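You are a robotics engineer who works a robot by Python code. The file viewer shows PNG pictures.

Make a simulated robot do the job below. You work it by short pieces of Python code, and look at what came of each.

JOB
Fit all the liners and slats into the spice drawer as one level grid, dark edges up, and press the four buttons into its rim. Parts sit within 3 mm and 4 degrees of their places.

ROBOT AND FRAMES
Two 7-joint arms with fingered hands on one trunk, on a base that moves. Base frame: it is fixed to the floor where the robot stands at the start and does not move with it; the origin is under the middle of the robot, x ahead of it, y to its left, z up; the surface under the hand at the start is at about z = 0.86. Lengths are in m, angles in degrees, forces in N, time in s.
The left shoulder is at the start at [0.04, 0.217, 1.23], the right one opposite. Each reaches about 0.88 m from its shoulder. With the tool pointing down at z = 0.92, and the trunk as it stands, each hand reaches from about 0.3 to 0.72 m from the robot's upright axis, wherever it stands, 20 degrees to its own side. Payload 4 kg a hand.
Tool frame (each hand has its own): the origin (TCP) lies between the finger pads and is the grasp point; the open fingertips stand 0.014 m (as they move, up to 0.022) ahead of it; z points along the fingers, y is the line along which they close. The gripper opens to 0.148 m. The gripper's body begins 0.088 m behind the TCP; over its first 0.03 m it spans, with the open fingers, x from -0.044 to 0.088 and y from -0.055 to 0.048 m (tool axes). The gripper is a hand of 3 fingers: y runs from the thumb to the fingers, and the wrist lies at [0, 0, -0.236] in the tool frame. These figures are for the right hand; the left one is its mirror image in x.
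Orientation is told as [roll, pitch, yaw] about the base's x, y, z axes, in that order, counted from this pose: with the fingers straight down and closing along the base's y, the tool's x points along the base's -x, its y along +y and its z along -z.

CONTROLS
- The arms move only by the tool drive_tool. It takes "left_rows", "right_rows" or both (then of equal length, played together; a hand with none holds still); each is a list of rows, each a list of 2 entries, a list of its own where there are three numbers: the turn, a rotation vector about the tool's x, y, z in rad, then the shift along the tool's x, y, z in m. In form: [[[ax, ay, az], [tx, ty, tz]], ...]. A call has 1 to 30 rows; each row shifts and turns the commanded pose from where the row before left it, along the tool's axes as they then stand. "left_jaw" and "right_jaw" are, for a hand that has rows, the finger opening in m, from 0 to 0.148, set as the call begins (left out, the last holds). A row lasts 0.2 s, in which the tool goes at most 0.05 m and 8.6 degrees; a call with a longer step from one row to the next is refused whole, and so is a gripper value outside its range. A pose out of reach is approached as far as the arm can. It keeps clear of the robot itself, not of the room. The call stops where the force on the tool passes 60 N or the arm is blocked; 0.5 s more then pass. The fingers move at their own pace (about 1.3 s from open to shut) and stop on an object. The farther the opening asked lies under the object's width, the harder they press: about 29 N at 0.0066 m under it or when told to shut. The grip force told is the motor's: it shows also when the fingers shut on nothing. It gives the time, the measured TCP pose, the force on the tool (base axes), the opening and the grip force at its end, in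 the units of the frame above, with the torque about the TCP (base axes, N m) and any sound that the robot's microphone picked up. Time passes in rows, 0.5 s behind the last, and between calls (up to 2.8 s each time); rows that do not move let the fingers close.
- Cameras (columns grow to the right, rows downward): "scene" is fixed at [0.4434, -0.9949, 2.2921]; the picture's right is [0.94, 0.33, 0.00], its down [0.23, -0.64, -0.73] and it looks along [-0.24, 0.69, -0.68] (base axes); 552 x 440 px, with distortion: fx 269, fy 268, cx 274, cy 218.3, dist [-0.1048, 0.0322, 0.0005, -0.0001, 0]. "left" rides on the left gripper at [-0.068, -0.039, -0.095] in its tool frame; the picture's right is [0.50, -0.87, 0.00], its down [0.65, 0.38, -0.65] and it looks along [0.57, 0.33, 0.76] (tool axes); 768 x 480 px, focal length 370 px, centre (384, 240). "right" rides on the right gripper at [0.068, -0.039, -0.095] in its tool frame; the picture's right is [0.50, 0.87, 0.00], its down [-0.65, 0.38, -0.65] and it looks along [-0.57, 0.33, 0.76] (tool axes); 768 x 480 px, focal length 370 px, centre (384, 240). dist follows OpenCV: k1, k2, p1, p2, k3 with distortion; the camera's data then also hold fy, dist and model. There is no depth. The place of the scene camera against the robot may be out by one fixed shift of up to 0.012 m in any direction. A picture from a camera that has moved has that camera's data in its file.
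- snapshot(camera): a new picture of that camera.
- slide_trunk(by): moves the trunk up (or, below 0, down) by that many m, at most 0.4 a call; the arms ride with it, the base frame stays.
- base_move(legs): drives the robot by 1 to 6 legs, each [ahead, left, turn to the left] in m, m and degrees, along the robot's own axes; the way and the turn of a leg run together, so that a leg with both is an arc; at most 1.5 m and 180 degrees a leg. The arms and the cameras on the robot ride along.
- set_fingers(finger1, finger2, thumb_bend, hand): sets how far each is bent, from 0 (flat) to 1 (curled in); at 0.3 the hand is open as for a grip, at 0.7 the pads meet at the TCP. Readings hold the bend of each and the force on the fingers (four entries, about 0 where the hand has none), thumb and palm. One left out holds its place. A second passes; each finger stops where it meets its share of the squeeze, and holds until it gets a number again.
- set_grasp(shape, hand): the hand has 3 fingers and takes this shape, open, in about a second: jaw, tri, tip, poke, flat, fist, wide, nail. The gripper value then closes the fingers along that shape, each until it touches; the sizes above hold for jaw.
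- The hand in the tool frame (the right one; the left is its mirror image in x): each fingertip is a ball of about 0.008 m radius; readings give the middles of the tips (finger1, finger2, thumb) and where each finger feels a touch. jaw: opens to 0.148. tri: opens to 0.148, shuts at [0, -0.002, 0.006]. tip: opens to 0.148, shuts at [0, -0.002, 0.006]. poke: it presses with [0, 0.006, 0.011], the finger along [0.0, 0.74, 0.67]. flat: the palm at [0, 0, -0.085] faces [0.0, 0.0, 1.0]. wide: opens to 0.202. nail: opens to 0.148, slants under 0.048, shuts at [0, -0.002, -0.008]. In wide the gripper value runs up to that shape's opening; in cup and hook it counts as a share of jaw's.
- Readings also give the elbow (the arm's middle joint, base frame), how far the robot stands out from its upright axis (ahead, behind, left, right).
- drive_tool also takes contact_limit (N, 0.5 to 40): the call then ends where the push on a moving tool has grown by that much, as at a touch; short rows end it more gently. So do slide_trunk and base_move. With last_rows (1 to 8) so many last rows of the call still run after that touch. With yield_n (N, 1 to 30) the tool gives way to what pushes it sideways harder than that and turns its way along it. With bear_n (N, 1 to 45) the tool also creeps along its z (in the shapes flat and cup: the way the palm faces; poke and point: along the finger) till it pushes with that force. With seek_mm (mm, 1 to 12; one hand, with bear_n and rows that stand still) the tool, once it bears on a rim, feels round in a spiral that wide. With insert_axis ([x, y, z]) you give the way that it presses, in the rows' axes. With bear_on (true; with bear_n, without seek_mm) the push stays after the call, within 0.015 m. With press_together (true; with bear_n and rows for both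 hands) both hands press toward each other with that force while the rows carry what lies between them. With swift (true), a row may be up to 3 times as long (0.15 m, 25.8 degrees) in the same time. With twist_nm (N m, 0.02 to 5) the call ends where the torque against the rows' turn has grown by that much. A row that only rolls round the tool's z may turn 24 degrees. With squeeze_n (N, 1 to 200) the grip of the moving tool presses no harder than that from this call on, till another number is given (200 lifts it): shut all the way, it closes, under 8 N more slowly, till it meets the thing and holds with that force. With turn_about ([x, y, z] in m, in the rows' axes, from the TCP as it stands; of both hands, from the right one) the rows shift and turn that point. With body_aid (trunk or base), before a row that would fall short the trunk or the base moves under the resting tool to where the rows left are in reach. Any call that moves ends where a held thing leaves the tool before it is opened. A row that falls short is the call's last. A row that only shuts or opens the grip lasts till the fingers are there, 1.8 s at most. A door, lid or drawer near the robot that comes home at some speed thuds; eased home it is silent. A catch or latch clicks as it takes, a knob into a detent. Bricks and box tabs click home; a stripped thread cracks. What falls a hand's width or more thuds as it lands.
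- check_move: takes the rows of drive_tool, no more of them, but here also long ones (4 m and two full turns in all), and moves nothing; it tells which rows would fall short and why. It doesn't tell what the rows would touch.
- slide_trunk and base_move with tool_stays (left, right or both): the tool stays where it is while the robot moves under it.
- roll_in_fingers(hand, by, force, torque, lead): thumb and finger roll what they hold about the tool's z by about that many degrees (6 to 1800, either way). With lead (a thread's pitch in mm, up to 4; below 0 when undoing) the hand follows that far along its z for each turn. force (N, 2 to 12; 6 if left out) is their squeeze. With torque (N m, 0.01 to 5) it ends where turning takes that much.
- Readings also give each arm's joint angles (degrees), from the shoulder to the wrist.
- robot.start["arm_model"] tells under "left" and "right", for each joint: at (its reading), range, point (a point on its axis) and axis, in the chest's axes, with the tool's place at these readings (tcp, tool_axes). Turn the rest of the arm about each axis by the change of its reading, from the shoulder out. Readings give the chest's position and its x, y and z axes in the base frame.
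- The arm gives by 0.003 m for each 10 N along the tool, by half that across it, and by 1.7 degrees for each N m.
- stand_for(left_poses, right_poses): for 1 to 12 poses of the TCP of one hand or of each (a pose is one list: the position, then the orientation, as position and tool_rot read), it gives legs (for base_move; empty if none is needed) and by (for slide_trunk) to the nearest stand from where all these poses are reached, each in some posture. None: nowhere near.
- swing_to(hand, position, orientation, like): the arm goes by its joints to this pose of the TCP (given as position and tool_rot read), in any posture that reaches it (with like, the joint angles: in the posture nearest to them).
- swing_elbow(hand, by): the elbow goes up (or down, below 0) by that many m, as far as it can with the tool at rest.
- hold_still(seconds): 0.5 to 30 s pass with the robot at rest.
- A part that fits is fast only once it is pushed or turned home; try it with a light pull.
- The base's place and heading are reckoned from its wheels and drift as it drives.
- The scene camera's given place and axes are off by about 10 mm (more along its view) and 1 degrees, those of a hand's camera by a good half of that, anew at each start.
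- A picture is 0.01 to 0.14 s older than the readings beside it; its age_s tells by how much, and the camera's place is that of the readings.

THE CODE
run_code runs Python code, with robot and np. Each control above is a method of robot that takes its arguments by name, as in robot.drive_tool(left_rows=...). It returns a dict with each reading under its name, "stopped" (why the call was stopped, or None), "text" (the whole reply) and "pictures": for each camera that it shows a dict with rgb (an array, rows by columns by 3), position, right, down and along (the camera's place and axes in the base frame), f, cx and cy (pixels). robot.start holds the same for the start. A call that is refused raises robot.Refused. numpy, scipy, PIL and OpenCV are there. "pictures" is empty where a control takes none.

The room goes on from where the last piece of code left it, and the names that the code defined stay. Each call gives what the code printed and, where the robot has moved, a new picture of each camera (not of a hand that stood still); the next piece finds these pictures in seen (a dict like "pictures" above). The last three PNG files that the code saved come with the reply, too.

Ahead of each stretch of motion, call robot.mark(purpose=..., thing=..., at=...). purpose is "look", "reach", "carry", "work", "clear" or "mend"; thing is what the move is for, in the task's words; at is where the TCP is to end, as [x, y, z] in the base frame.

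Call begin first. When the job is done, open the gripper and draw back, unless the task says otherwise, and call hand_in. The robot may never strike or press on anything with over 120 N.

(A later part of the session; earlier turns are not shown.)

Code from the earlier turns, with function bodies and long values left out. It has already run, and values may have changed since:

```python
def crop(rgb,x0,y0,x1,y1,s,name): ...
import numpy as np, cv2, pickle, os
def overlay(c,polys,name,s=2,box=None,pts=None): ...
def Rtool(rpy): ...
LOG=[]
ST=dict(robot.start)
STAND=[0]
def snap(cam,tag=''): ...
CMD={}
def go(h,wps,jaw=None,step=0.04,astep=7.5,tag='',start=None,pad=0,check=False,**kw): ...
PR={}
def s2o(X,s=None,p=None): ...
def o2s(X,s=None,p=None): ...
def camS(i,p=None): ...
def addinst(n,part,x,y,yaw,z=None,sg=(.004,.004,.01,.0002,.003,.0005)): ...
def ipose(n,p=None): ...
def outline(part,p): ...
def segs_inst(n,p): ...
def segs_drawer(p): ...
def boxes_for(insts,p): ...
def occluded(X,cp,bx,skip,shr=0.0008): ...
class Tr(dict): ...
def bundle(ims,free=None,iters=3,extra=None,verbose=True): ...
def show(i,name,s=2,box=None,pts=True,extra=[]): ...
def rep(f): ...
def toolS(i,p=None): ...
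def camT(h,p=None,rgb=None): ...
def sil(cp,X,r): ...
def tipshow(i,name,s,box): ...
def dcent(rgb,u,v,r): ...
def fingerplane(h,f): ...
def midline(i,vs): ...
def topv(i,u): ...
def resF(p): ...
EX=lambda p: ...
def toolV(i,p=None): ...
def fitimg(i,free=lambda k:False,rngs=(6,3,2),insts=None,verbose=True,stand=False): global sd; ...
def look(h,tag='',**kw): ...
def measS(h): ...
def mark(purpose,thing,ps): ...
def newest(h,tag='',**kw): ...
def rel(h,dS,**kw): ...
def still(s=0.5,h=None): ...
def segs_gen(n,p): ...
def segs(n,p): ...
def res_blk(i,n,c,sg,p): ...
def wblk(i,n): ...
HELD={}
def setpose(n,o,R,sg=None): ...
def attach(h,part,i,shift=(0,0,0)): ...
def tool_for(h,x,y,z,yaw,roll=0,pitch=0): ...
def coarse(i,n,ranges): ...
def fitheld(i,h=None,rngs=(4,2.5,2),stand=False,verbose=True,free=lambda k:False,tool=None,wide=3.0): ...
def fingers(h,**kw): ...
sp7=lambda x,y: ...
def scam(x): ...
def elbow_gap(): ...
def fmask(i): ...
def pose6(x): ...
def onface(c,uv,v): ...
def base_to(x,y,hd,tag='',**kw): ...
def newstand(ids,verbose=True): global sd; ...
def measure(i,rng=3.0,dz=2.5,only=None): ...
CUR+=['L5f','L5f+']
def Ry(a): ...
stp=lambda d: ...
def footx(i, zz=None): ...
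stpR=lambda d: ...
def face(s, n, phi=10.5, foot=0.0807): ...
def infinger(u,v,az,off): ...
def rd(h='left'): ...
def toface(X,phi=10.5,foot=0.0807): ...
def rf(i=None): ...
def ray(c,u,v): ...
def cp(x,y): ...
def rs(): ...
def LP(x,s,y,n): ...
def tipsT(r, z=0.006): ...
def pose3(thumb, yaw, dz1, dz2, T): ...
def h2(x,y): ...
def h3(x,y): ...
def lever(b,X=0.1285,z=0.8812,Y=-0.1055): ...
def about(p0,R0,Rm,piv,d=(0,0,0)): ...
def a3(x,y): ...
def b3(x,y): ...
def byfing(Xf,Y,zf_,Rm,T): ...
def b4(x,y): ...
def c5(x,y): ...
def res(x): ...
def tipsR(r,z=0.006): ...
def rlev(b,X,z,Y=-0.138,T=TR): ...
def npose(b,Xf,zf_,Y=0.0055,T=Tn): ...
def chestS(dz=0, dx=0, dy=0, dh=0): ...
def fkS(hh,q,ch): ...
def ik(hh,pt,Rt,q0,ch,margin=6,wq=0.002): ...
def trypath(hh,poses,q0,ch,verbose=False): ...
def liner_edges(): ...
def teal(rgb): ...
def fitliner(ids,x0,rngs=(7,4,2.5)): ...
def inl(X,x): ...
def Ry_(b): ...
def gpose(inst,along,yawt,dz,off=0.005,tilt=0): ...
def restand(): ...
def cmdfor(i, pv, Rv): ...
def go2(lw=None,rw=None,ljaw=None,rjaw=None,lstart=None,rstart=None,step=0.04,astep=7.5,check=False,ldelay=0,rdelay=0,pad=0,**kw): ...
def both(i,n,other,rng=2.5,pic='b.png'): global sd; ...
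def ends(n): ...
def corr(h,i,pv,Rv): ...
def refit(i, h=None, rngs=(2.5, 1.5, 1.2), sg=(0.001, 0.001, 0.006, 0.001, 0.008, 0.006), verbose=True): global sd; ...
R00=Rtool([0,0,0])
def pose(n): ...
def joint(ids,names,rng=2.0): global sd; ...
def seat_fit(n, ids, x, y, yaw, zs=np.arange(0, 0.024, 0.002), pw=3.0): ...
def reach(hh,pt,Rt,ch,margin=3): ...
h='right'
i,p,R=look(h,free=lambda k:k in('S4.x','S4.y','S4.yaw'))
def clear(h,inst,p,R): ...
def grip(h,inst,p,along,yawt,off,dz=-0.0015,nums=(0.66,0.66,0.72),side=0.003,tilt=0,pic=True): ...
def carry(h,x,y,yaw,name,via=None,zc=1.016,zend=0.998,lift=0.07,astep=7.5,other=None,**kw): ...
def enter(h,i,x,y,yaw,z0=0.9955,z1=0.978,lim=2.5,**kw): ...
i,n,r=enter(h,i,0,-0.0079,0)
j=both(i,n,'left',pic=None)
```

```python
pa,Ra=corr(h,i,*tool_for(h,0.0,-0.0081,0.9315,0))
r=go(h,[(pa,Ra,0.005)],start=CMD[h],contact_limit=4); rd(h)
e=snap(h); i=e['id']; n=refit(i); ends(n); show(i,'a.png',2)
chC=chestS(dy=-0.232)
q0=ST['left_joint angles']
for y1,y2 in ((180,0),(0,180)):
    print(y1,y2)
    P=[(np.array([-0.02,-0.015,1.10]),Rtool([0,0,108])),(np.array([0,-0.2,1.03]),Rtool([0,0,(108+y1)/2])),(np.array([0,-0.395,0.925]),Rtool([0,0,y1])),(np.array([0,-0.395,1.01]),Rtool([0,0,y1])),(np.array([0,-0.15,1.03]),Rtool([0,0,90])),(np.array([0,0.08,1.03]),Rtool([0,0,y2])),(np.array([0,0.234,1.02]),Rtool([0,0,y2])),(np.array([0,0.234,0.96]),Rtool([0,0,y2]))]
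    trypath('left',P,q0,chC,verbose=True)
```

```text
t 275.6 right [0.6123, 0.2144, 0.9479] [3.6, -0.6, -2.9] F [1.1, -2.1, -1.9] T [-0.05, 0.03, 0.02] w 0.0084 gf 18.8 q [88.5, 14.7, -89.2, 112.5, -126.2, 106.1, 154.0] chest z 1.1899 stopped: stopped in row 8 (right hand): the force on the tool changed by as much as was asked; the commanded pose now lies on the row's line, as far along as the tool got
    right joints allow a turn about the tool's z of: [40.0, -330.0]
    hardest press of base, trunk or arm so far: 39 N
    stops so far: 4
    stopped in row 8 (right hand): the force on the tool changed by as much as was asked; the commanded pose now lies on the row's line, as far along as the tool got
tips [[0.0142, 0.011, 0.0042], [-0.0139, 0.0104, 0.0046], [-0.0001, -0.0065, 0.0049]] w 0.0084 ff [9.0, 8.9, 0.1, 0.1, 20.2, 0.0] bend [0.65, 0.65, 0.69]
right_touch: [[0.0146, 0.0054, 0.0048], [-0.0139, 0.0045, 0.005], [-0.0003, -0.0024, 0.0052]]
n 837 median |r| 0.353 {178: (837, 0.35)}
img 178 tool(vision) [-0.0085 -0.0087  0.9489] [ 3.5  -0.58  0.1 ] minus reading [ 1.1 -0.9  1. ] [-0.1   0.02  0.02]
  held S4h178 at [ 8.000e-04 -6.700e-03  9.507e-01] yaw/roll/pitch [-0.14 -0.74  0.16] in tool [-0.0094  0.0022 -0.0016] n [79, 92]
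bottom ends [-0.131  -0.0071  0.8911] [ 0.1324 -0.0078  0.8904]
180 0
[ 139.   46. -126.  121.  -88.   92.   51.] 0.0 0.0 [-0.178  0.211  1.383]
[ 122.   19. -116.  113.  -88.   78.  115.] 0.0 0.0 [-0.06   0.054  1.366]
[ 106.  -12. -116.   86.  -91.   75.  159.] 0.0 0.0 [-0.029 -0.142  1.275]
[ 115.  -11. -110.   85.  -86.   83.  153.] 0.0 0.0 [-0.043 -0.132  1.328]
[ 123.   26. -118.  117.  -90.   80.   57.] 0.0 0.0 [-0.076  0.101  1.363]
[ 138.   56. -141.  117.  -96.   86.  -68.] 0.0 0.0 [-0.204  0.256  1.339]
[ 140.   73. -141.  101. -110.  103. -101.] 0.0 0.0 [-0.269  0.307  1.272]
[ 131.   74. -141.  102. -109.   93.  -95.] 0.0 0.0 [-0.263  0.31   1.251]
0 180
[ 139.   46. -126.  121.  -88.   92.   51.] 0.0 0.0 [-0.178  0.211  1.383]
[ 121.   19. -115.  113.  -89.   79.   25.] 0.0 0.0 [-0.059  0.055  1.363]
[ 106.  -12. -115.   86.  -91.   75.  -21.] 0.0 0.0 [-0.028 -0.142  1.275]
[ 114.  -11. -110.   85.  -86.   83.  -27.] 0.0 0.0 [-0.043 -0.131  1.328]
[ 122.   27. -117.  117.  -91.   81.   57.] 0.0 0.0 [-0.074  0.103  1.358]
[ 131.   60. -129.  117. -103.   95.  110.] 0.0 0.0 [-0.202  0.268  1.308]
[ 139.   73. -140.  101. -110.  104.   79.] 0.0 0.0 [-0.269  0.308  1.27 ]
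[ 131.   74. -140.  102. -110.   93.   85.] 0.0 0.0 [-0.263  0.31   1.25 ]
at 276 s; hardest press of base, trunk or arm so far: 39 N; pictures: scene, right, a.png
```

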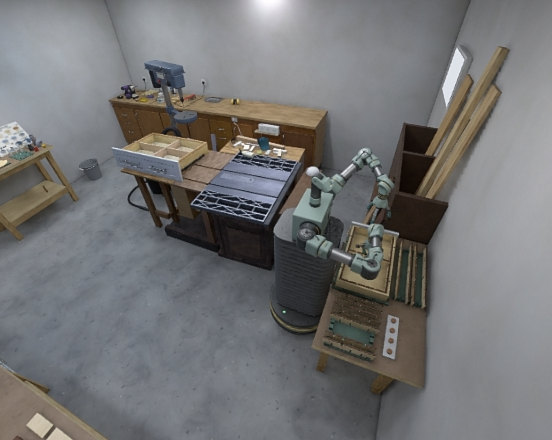

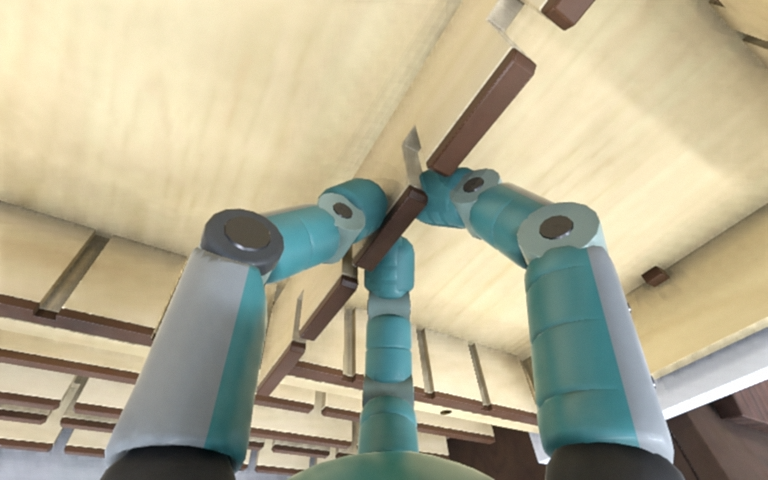

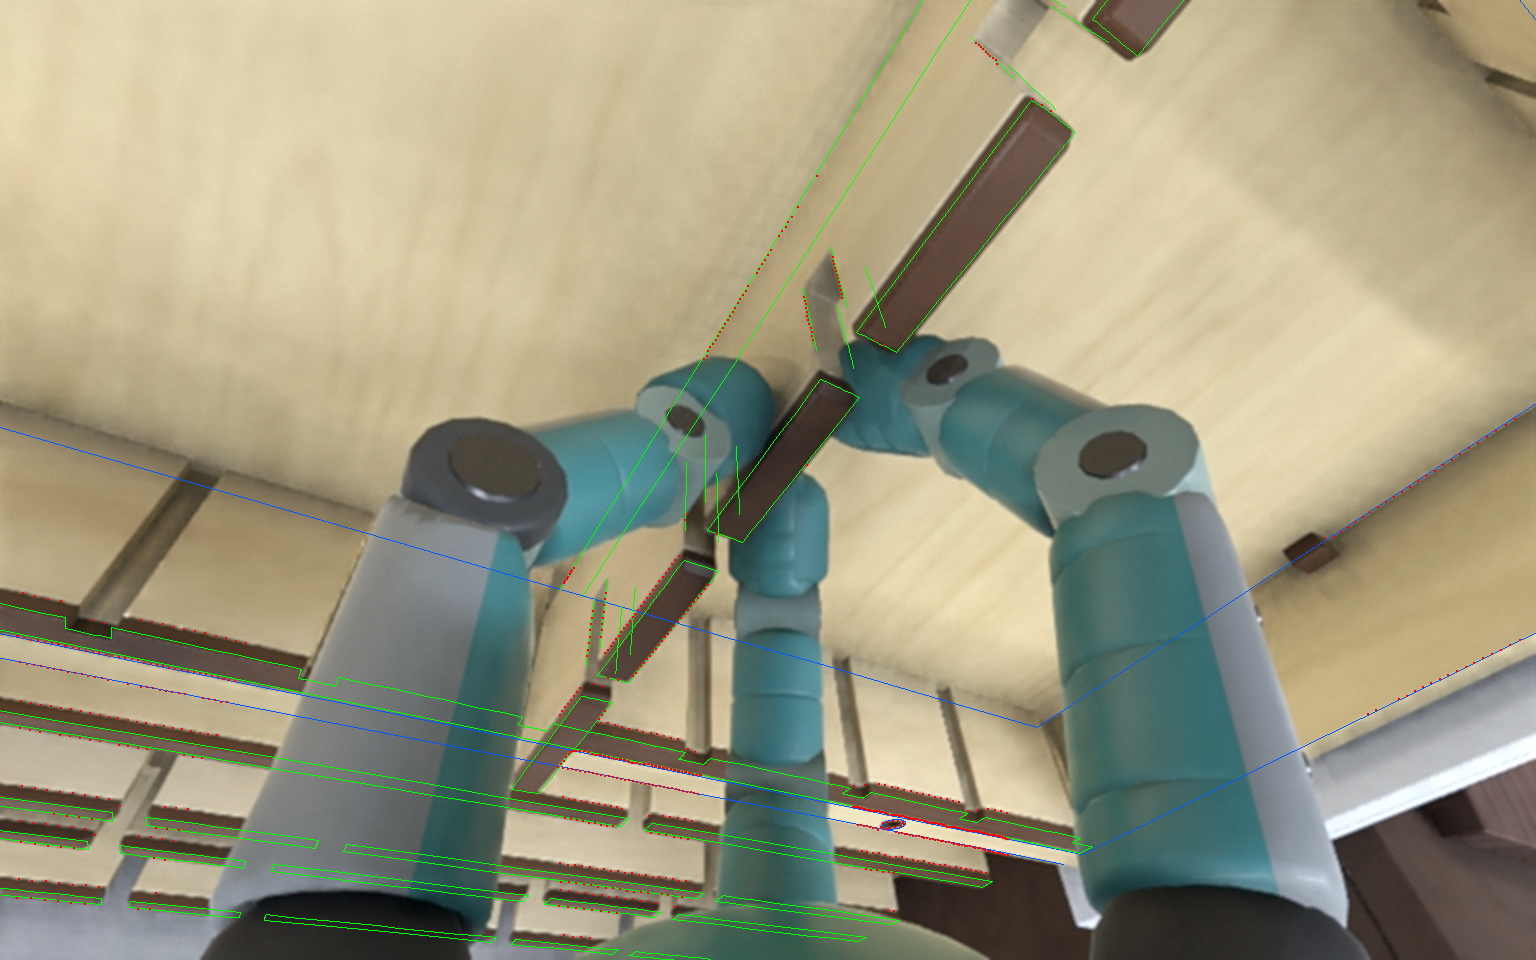

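```python
CMD[h]=toolV(i); p0,R0=CMD[h]
r=go(h,[(p0+[0,0.0008,-0.006],R0,0.006),(p0+[0,0.0008,-0.0195],R0,0.005)],start=CMD[h],contact_limit=8); rd(h)
e=snap(h); i=e['id']; n=refit(i); ends(n); show(i,'a.png',2)
```

```text
t 277.2 right [0.6127, 0.214, 0.9308] [3.6, -0.7, -3.0] F [-0.3, -3.5, 0.9] T [-0.02, 0.04, -0.01] w 0.0083 gf 20.3 q [86.6, 14.6, -90.3, 112.3, -127.9, 104.9, 154.5] chest z 1.1886 stopped: None
    right joints allow a turn about the tool's z of: [40.0, -340.0]
    hardest press of base, trunk or arm so far: 39 N
    stops so far: 4
tips [[0.0142, 0.011, 0.0042], [-0.0139, 0.0104, 0.0046], [0.0001, -0.0081, 0.0052]] w 0.0083 ff [8.9, 8.7, 0.1, 0.0, 21.9, 0.0] bend [0.65, 0.65, 0.69]
right_touch: [[0.014, 0.005, 0.0048], [-0.0147, 0.005, 0.0051], [-0.0001, -0.0027, 0.0055]]
n 754 median |r| 0.294 {179: (754, 0.29)}
img 179 tool(vision) [-0.009  -0.009   0.9316] [ 3.54 -0.61  0.04] minus reading [ 0.2 -0.7  0.8] [-0.06  0.09  0.06]
  held S4h179 at [ 3.000e-04 -6.700e-03  9.333e-01] yaw/roll/pitch [-0.45 -0.65 -0.06] in tool [-0.0093  0.0024 -0.0014] n [161, 30]
bottom ends [-0.1313 -0.0063  0.8731] [ 0.1321 -0.0084  0.8734]
at 277 s; hardest press of base, trunk or arm so far: 39 N; pictures: scene, right, a.png
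```

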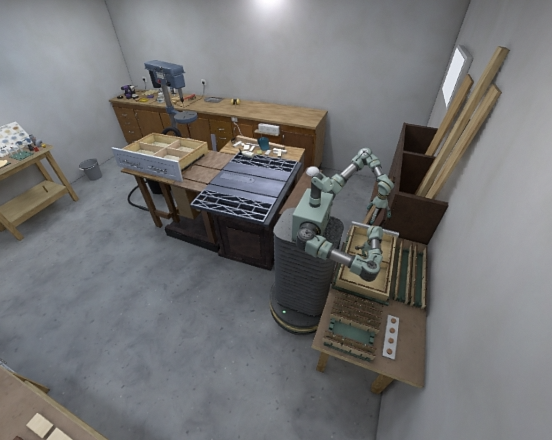

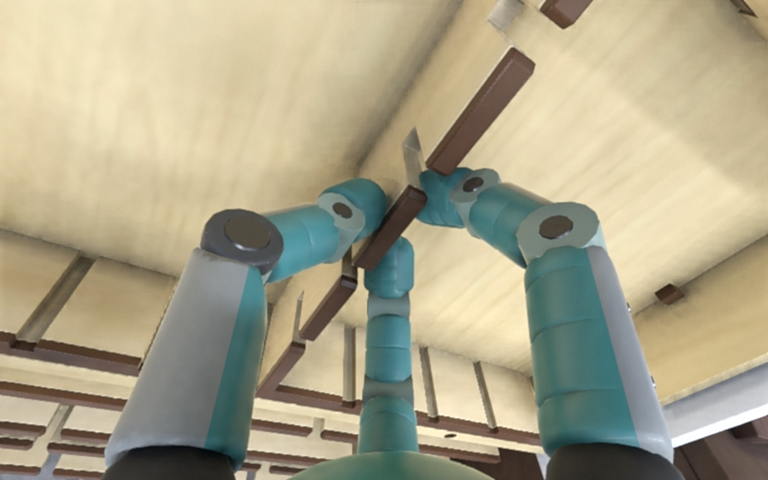

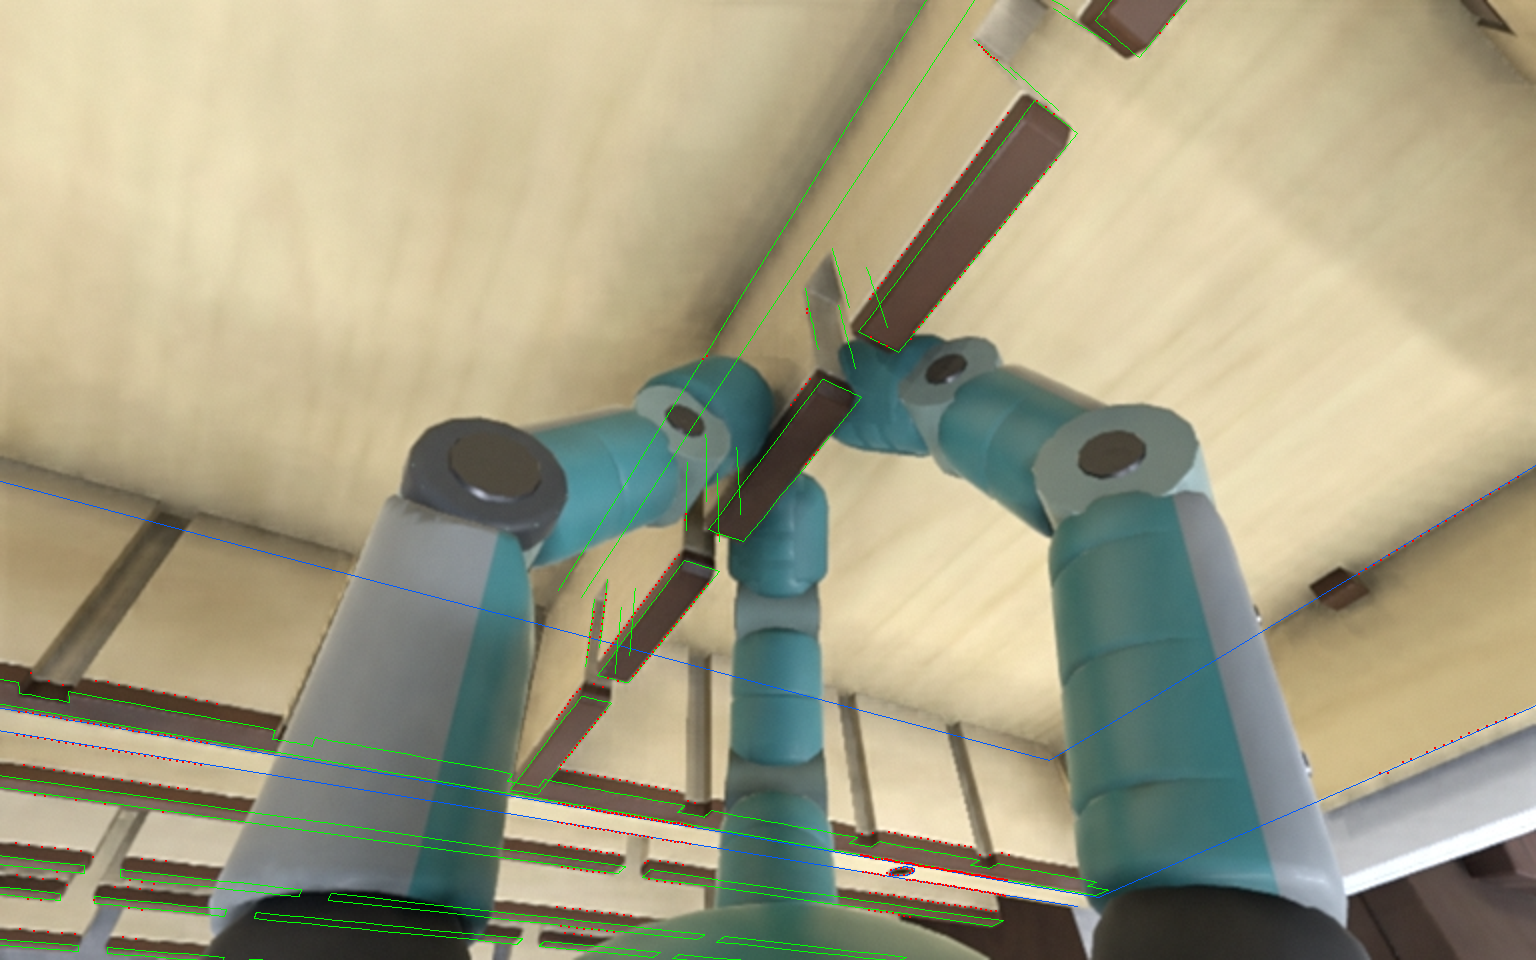

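```python
p0,R0=CMD[h]
mark('clear','short slat',[0,-0.385,1.07])
wps=[(p0+[0,-0.001,0],R0),(p0+[0,-0.002,0.001],R0),(p0+[0,-0.002,0.012],R0),(p0+[0,-0.004,0.04],R00,0.03),(np.array([-0.005,-0.06,1.02]),R00,0.04),(np.array([0,-0.385,1.07]),R00,0.045)]
r=go(h,wps,start=CMD[h],jaw=0.036); HELD[h]=None
addinst('G4','S4',0,-0.008,0,z=0.9312); CUR.append('G4')
e=snap('left'); j=e['id']; fitimg(j,insts=[c for c in CUR if c!='G4'])
seat_fit('G4',[j],0,-0.008,0,zs=np.arange(0,0.005,0.002)); show(j,'a.png',2)
i,p,R=look('right'); 
c=camS(157); crop(LOG[157]['rgb'],250,330,450,480,6,'b.png')
overlay(c,[([[-0.175,-0.8,0.86],[-0.175,0.0,0.86]],(255,0,0))],'b.png',5,(250,300,450,480))
```

```text
t 281.2 right [0.5991, -0.1576, 1.0702] [0.5, 0.0, -2.9] F [0.0, 0.9, 0.3] T [0.0, -0.02, -0.03] w 0.0374 gf 0.0 q [112.8, 67.1, -96.1, 114.1, -118.6, 123.4, 94.6] chest z 1.1895 stopped: None
    right joints allow a turn about the tool's z of: [80.0, -270.0]
    hardest press of base, trunk or arm so far: 39 N
    stops so far: 4
n 1738 median |r| 0.329 {180: (1738, 0.33)}
img 180 tool(vision) [-0.0196  0.2199  1.1007] [  0.26   0.2  107.61] minus reading [ 0.6 -0.2 -0.3] [ 0.06 -0.1   0.03]
G4 [ 7.000e-04 -7.800e-03  9.308e-01] yaw/roll/pitch [ 0.03 -0.21  0.03]
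  end heights over flush mm [-0.3 -0.5] coarse 0.0 0.0
n 1225 median |r| 0.156 {181: (1225, 0.16)}
img 181 tool(vision) [-0.003  -0.3804  1.0705] [ 0.41 -0.08  0.11] minus reading [ 0.5 -0.3  0.3] [-0.09 -0.08  0.03]
at 281 s; hardest press of base, trunk or arm so far: 39 N; pictures: scene, right, a.png, b.png
```

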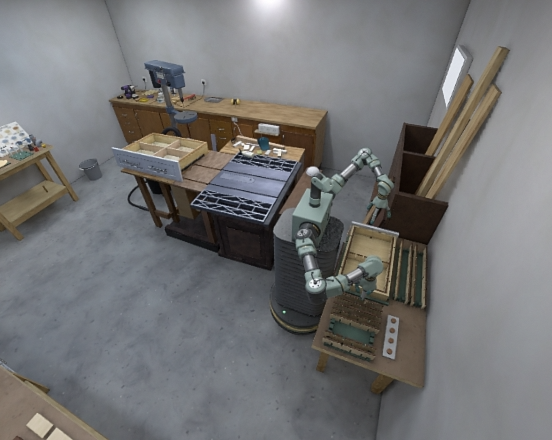

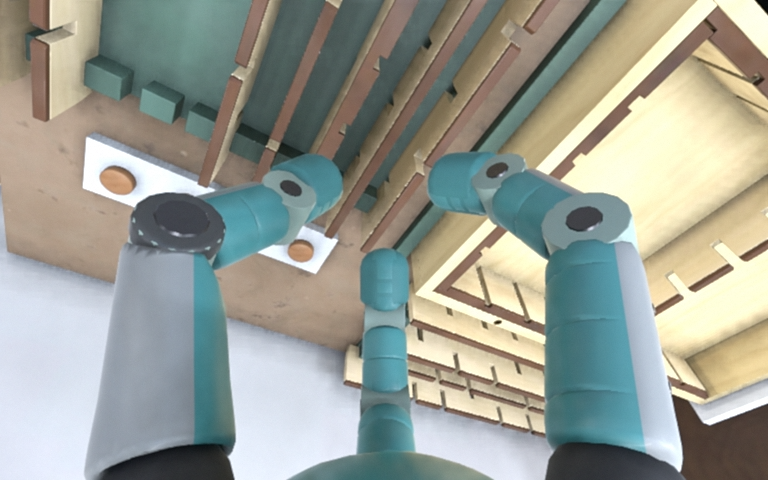

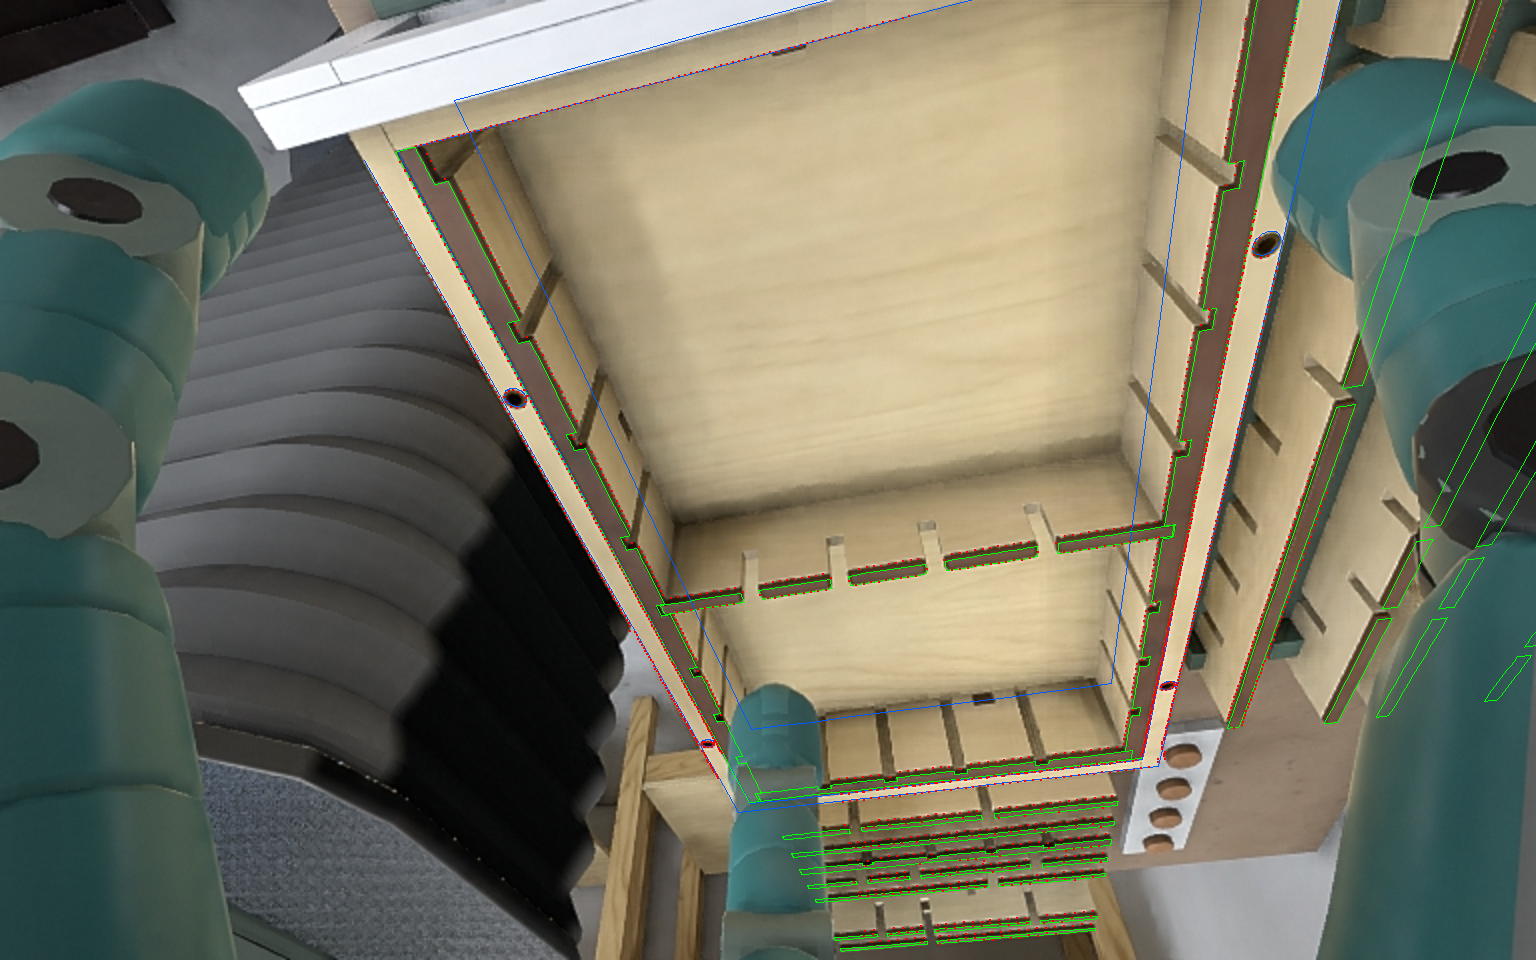

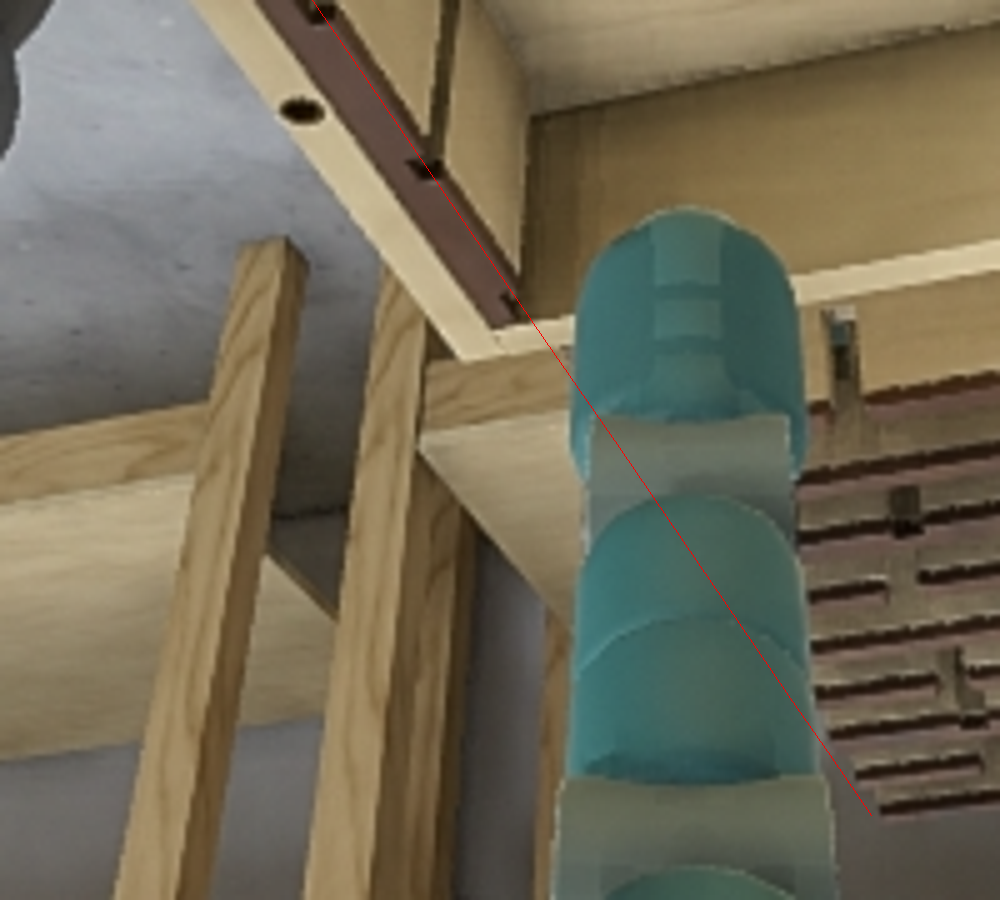

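```python
e=snap('scene')
c=dict(e); 
def sc_line(pts): return [s2o(np.array(q)) for q in pts]
ext=[(sc_line([[-0.175,-0.75,0.86],[-0.175,0.3,0.86]]),(255,0,0)),(sc_line([[-0.152,-0.252,0.9317],[-0.152,0.252,0.9317],[0.152,0.252,0.9317],[0.152,-0.252,0.9317],[-0.152,-0.252,0.9317]]),(0,255,0))]
th=np.linspace(0,2*np.pi,40)
for by,col in ((-0.021,(0,0,255)),(-0.253,(255,255,0))):
    ext.append((sc_line(np.stack([-0.41+0.28*np.cos(th),by+0.28*np.sin(th),0*th+0.02],1)),col))
overlay(c,ext,'a.png',6,(250,200,450,400))
for k in (1,2,4,5):
    print(k,LOG[k]['cam'],LOG[k]['stand'])
c=camS(1); overlay(c,[([[-0.175,y,0.86] for y in np.linspace(-0.7,0.3,30)],(255,0,0))],'b.png',1.5)
c=camS(2); overlay(c,[([[-0.175,y,0.86] for y in np.linspace(-0.7,0.3,30)],(255,0,0))],'c.png',1.5)
```

```text
1 right 0
2 left 0
4 right 1
5 left 1
at 281 s; hardest press of base, trunk or arm so far: 39 N; pictures: a.png, b.png, c.png
```

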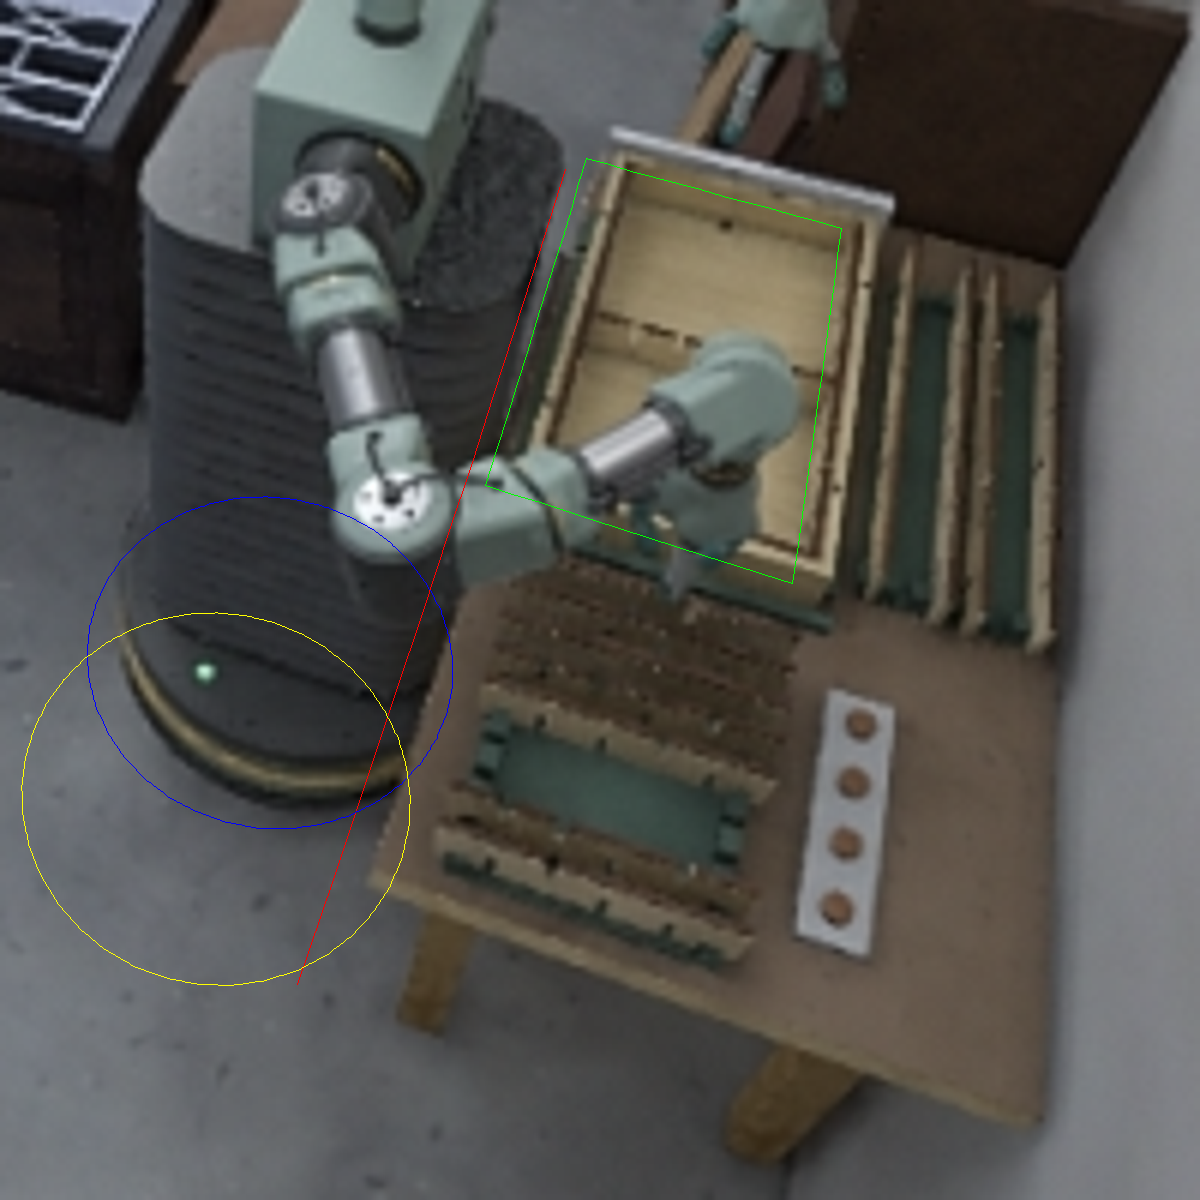

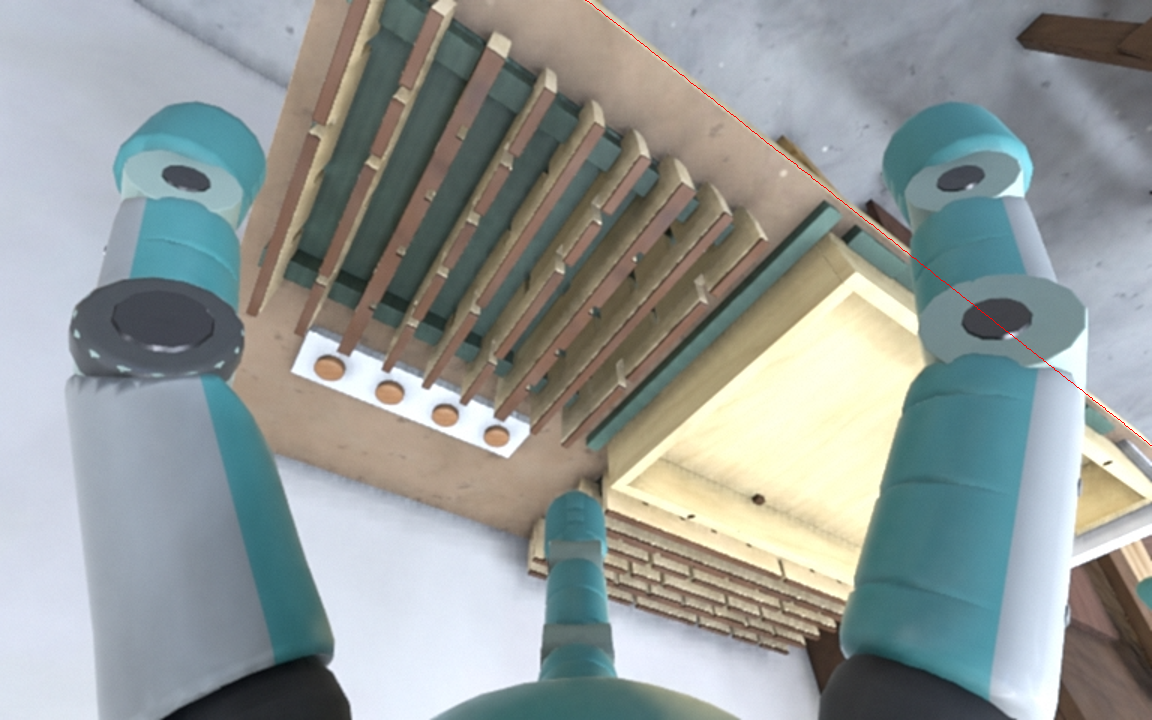

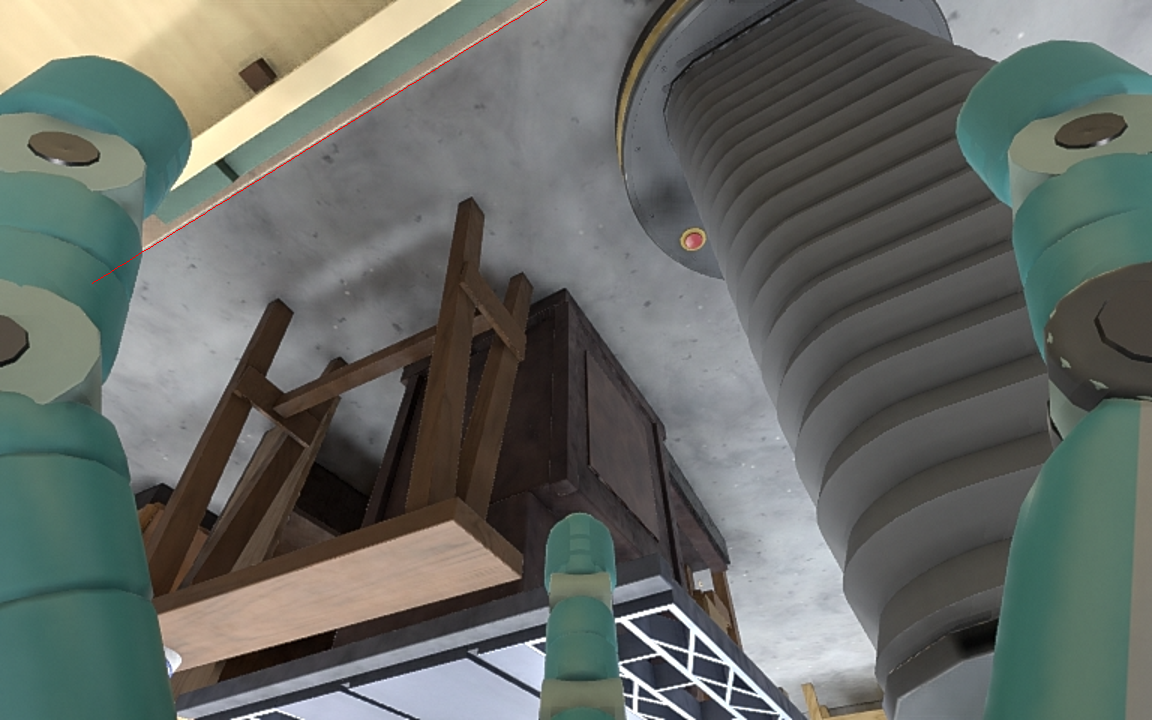

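```python
t=s2o(np.array([-0.412,-0.253,0.])); print(t)
mark('reach','short liner',[0,-0.396,0.925])
r=base_to(t[0],t[1],-3.0)
ir,il=restand()
b=ST['robot x, y, heading']; print(o2s(np.array([b[0],b[1],0.])),b[2]-np.degrees(PR[f's{STAND[0]}_a']))
for hh,q in (('right',ir),('left',il)):
    print(fitimg(q)); 
show(il,'a.png',2); show(ir,'b.png',2)
```

```text
[ 0.19771476 -0.00950692  0.        ]
leg [-0.003 -0.232  0.   ] -> [0.1969, -0.0069, -3.1] stopped None elbow gap 0.308
t 283.6 left [0.5974, 0.2121, 1.1013] [0.2, 0.2, 104.6] F [-0.1, -0.8, -0.4] T [-0.01, 0.02, 0.03] w 0.1457 gf 0.1 q [139.9, 47.5, -126.6, 121.1, -88.3, 92.9, 49.7] chest z 1.1898 stopped: None
    hardest press of base, trunk or arm so far: 39 N
    stops so far: 4
t 283.6 right [0.584, -0.3889, 1.0691] [0.4, 0.0, -2.9] F [0.0, -0.4, 0.5] T [0.0, 0.01, 0.03] w 0.0374 gf 0.1 q [112.8, 67.0, -96.2, 114.2, -118.7, 123.6, 94.7] chest z 1.1898 stopped: None
    hardest press of base, trunk or arm so far: 39 N
    stops so far: 4
n 2466 median |r| 0.222 {183: (682, 0.19), 184: (1784, 0.24)}
s6_x 0.6229(0.0006); s6_y 0.2270(0.0005); s6_a -0.0511(0.0008)
[-0.4135032  -0.25533244  0.        ] -0.17301987325399937
n 681 median |r| 0.189 {183: (681, 0.19)}
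img 183 tool(vision) [-0.0083 -0.6179  1.07  ] [0.36 0.03 0.03] minus reading [-0.9 -0.9  0.9] [-0.04  0.03  0.  ]
(array([-0.00827947, -0.6179499 ,  1.06997703]), array([[-9.99999727e-01, -4.70242195e-04, -5.70677677e-04],
       [-4.73820085e-04,  9.99980133e-01,  6.28568870e-03],
       [ 5.67710543e-04,  6.28595738e-03, -9.99980082e-01]]))
n 1784 median |r| 0.238 {184: (1784, 0.24)}
img 184 tool(vision) [-0.0239 -0.0176  1.1003] [1.0000e-01 1.8000e-01 1.0754e+02] minus reading [ 0.8 -1.4 -1. ] [-0.1  -0.02  0.02]
(array([-0.02388459, -0.01756686,  1.10025375]), array([[ 3.01404976e-01, -9.53495941e-01, -7.28884092e-04],
       [-9.53491308e-01, -3.01400882e-01, -3.44001549e-03],
       [ 3.06035450e-03,  1.73182243e-03, -9.99993817e-01]]))
at 284 s; hardest press of base, trunk or arm so far: 39 N; pictures: scene, right, left, a.png, b.png
```

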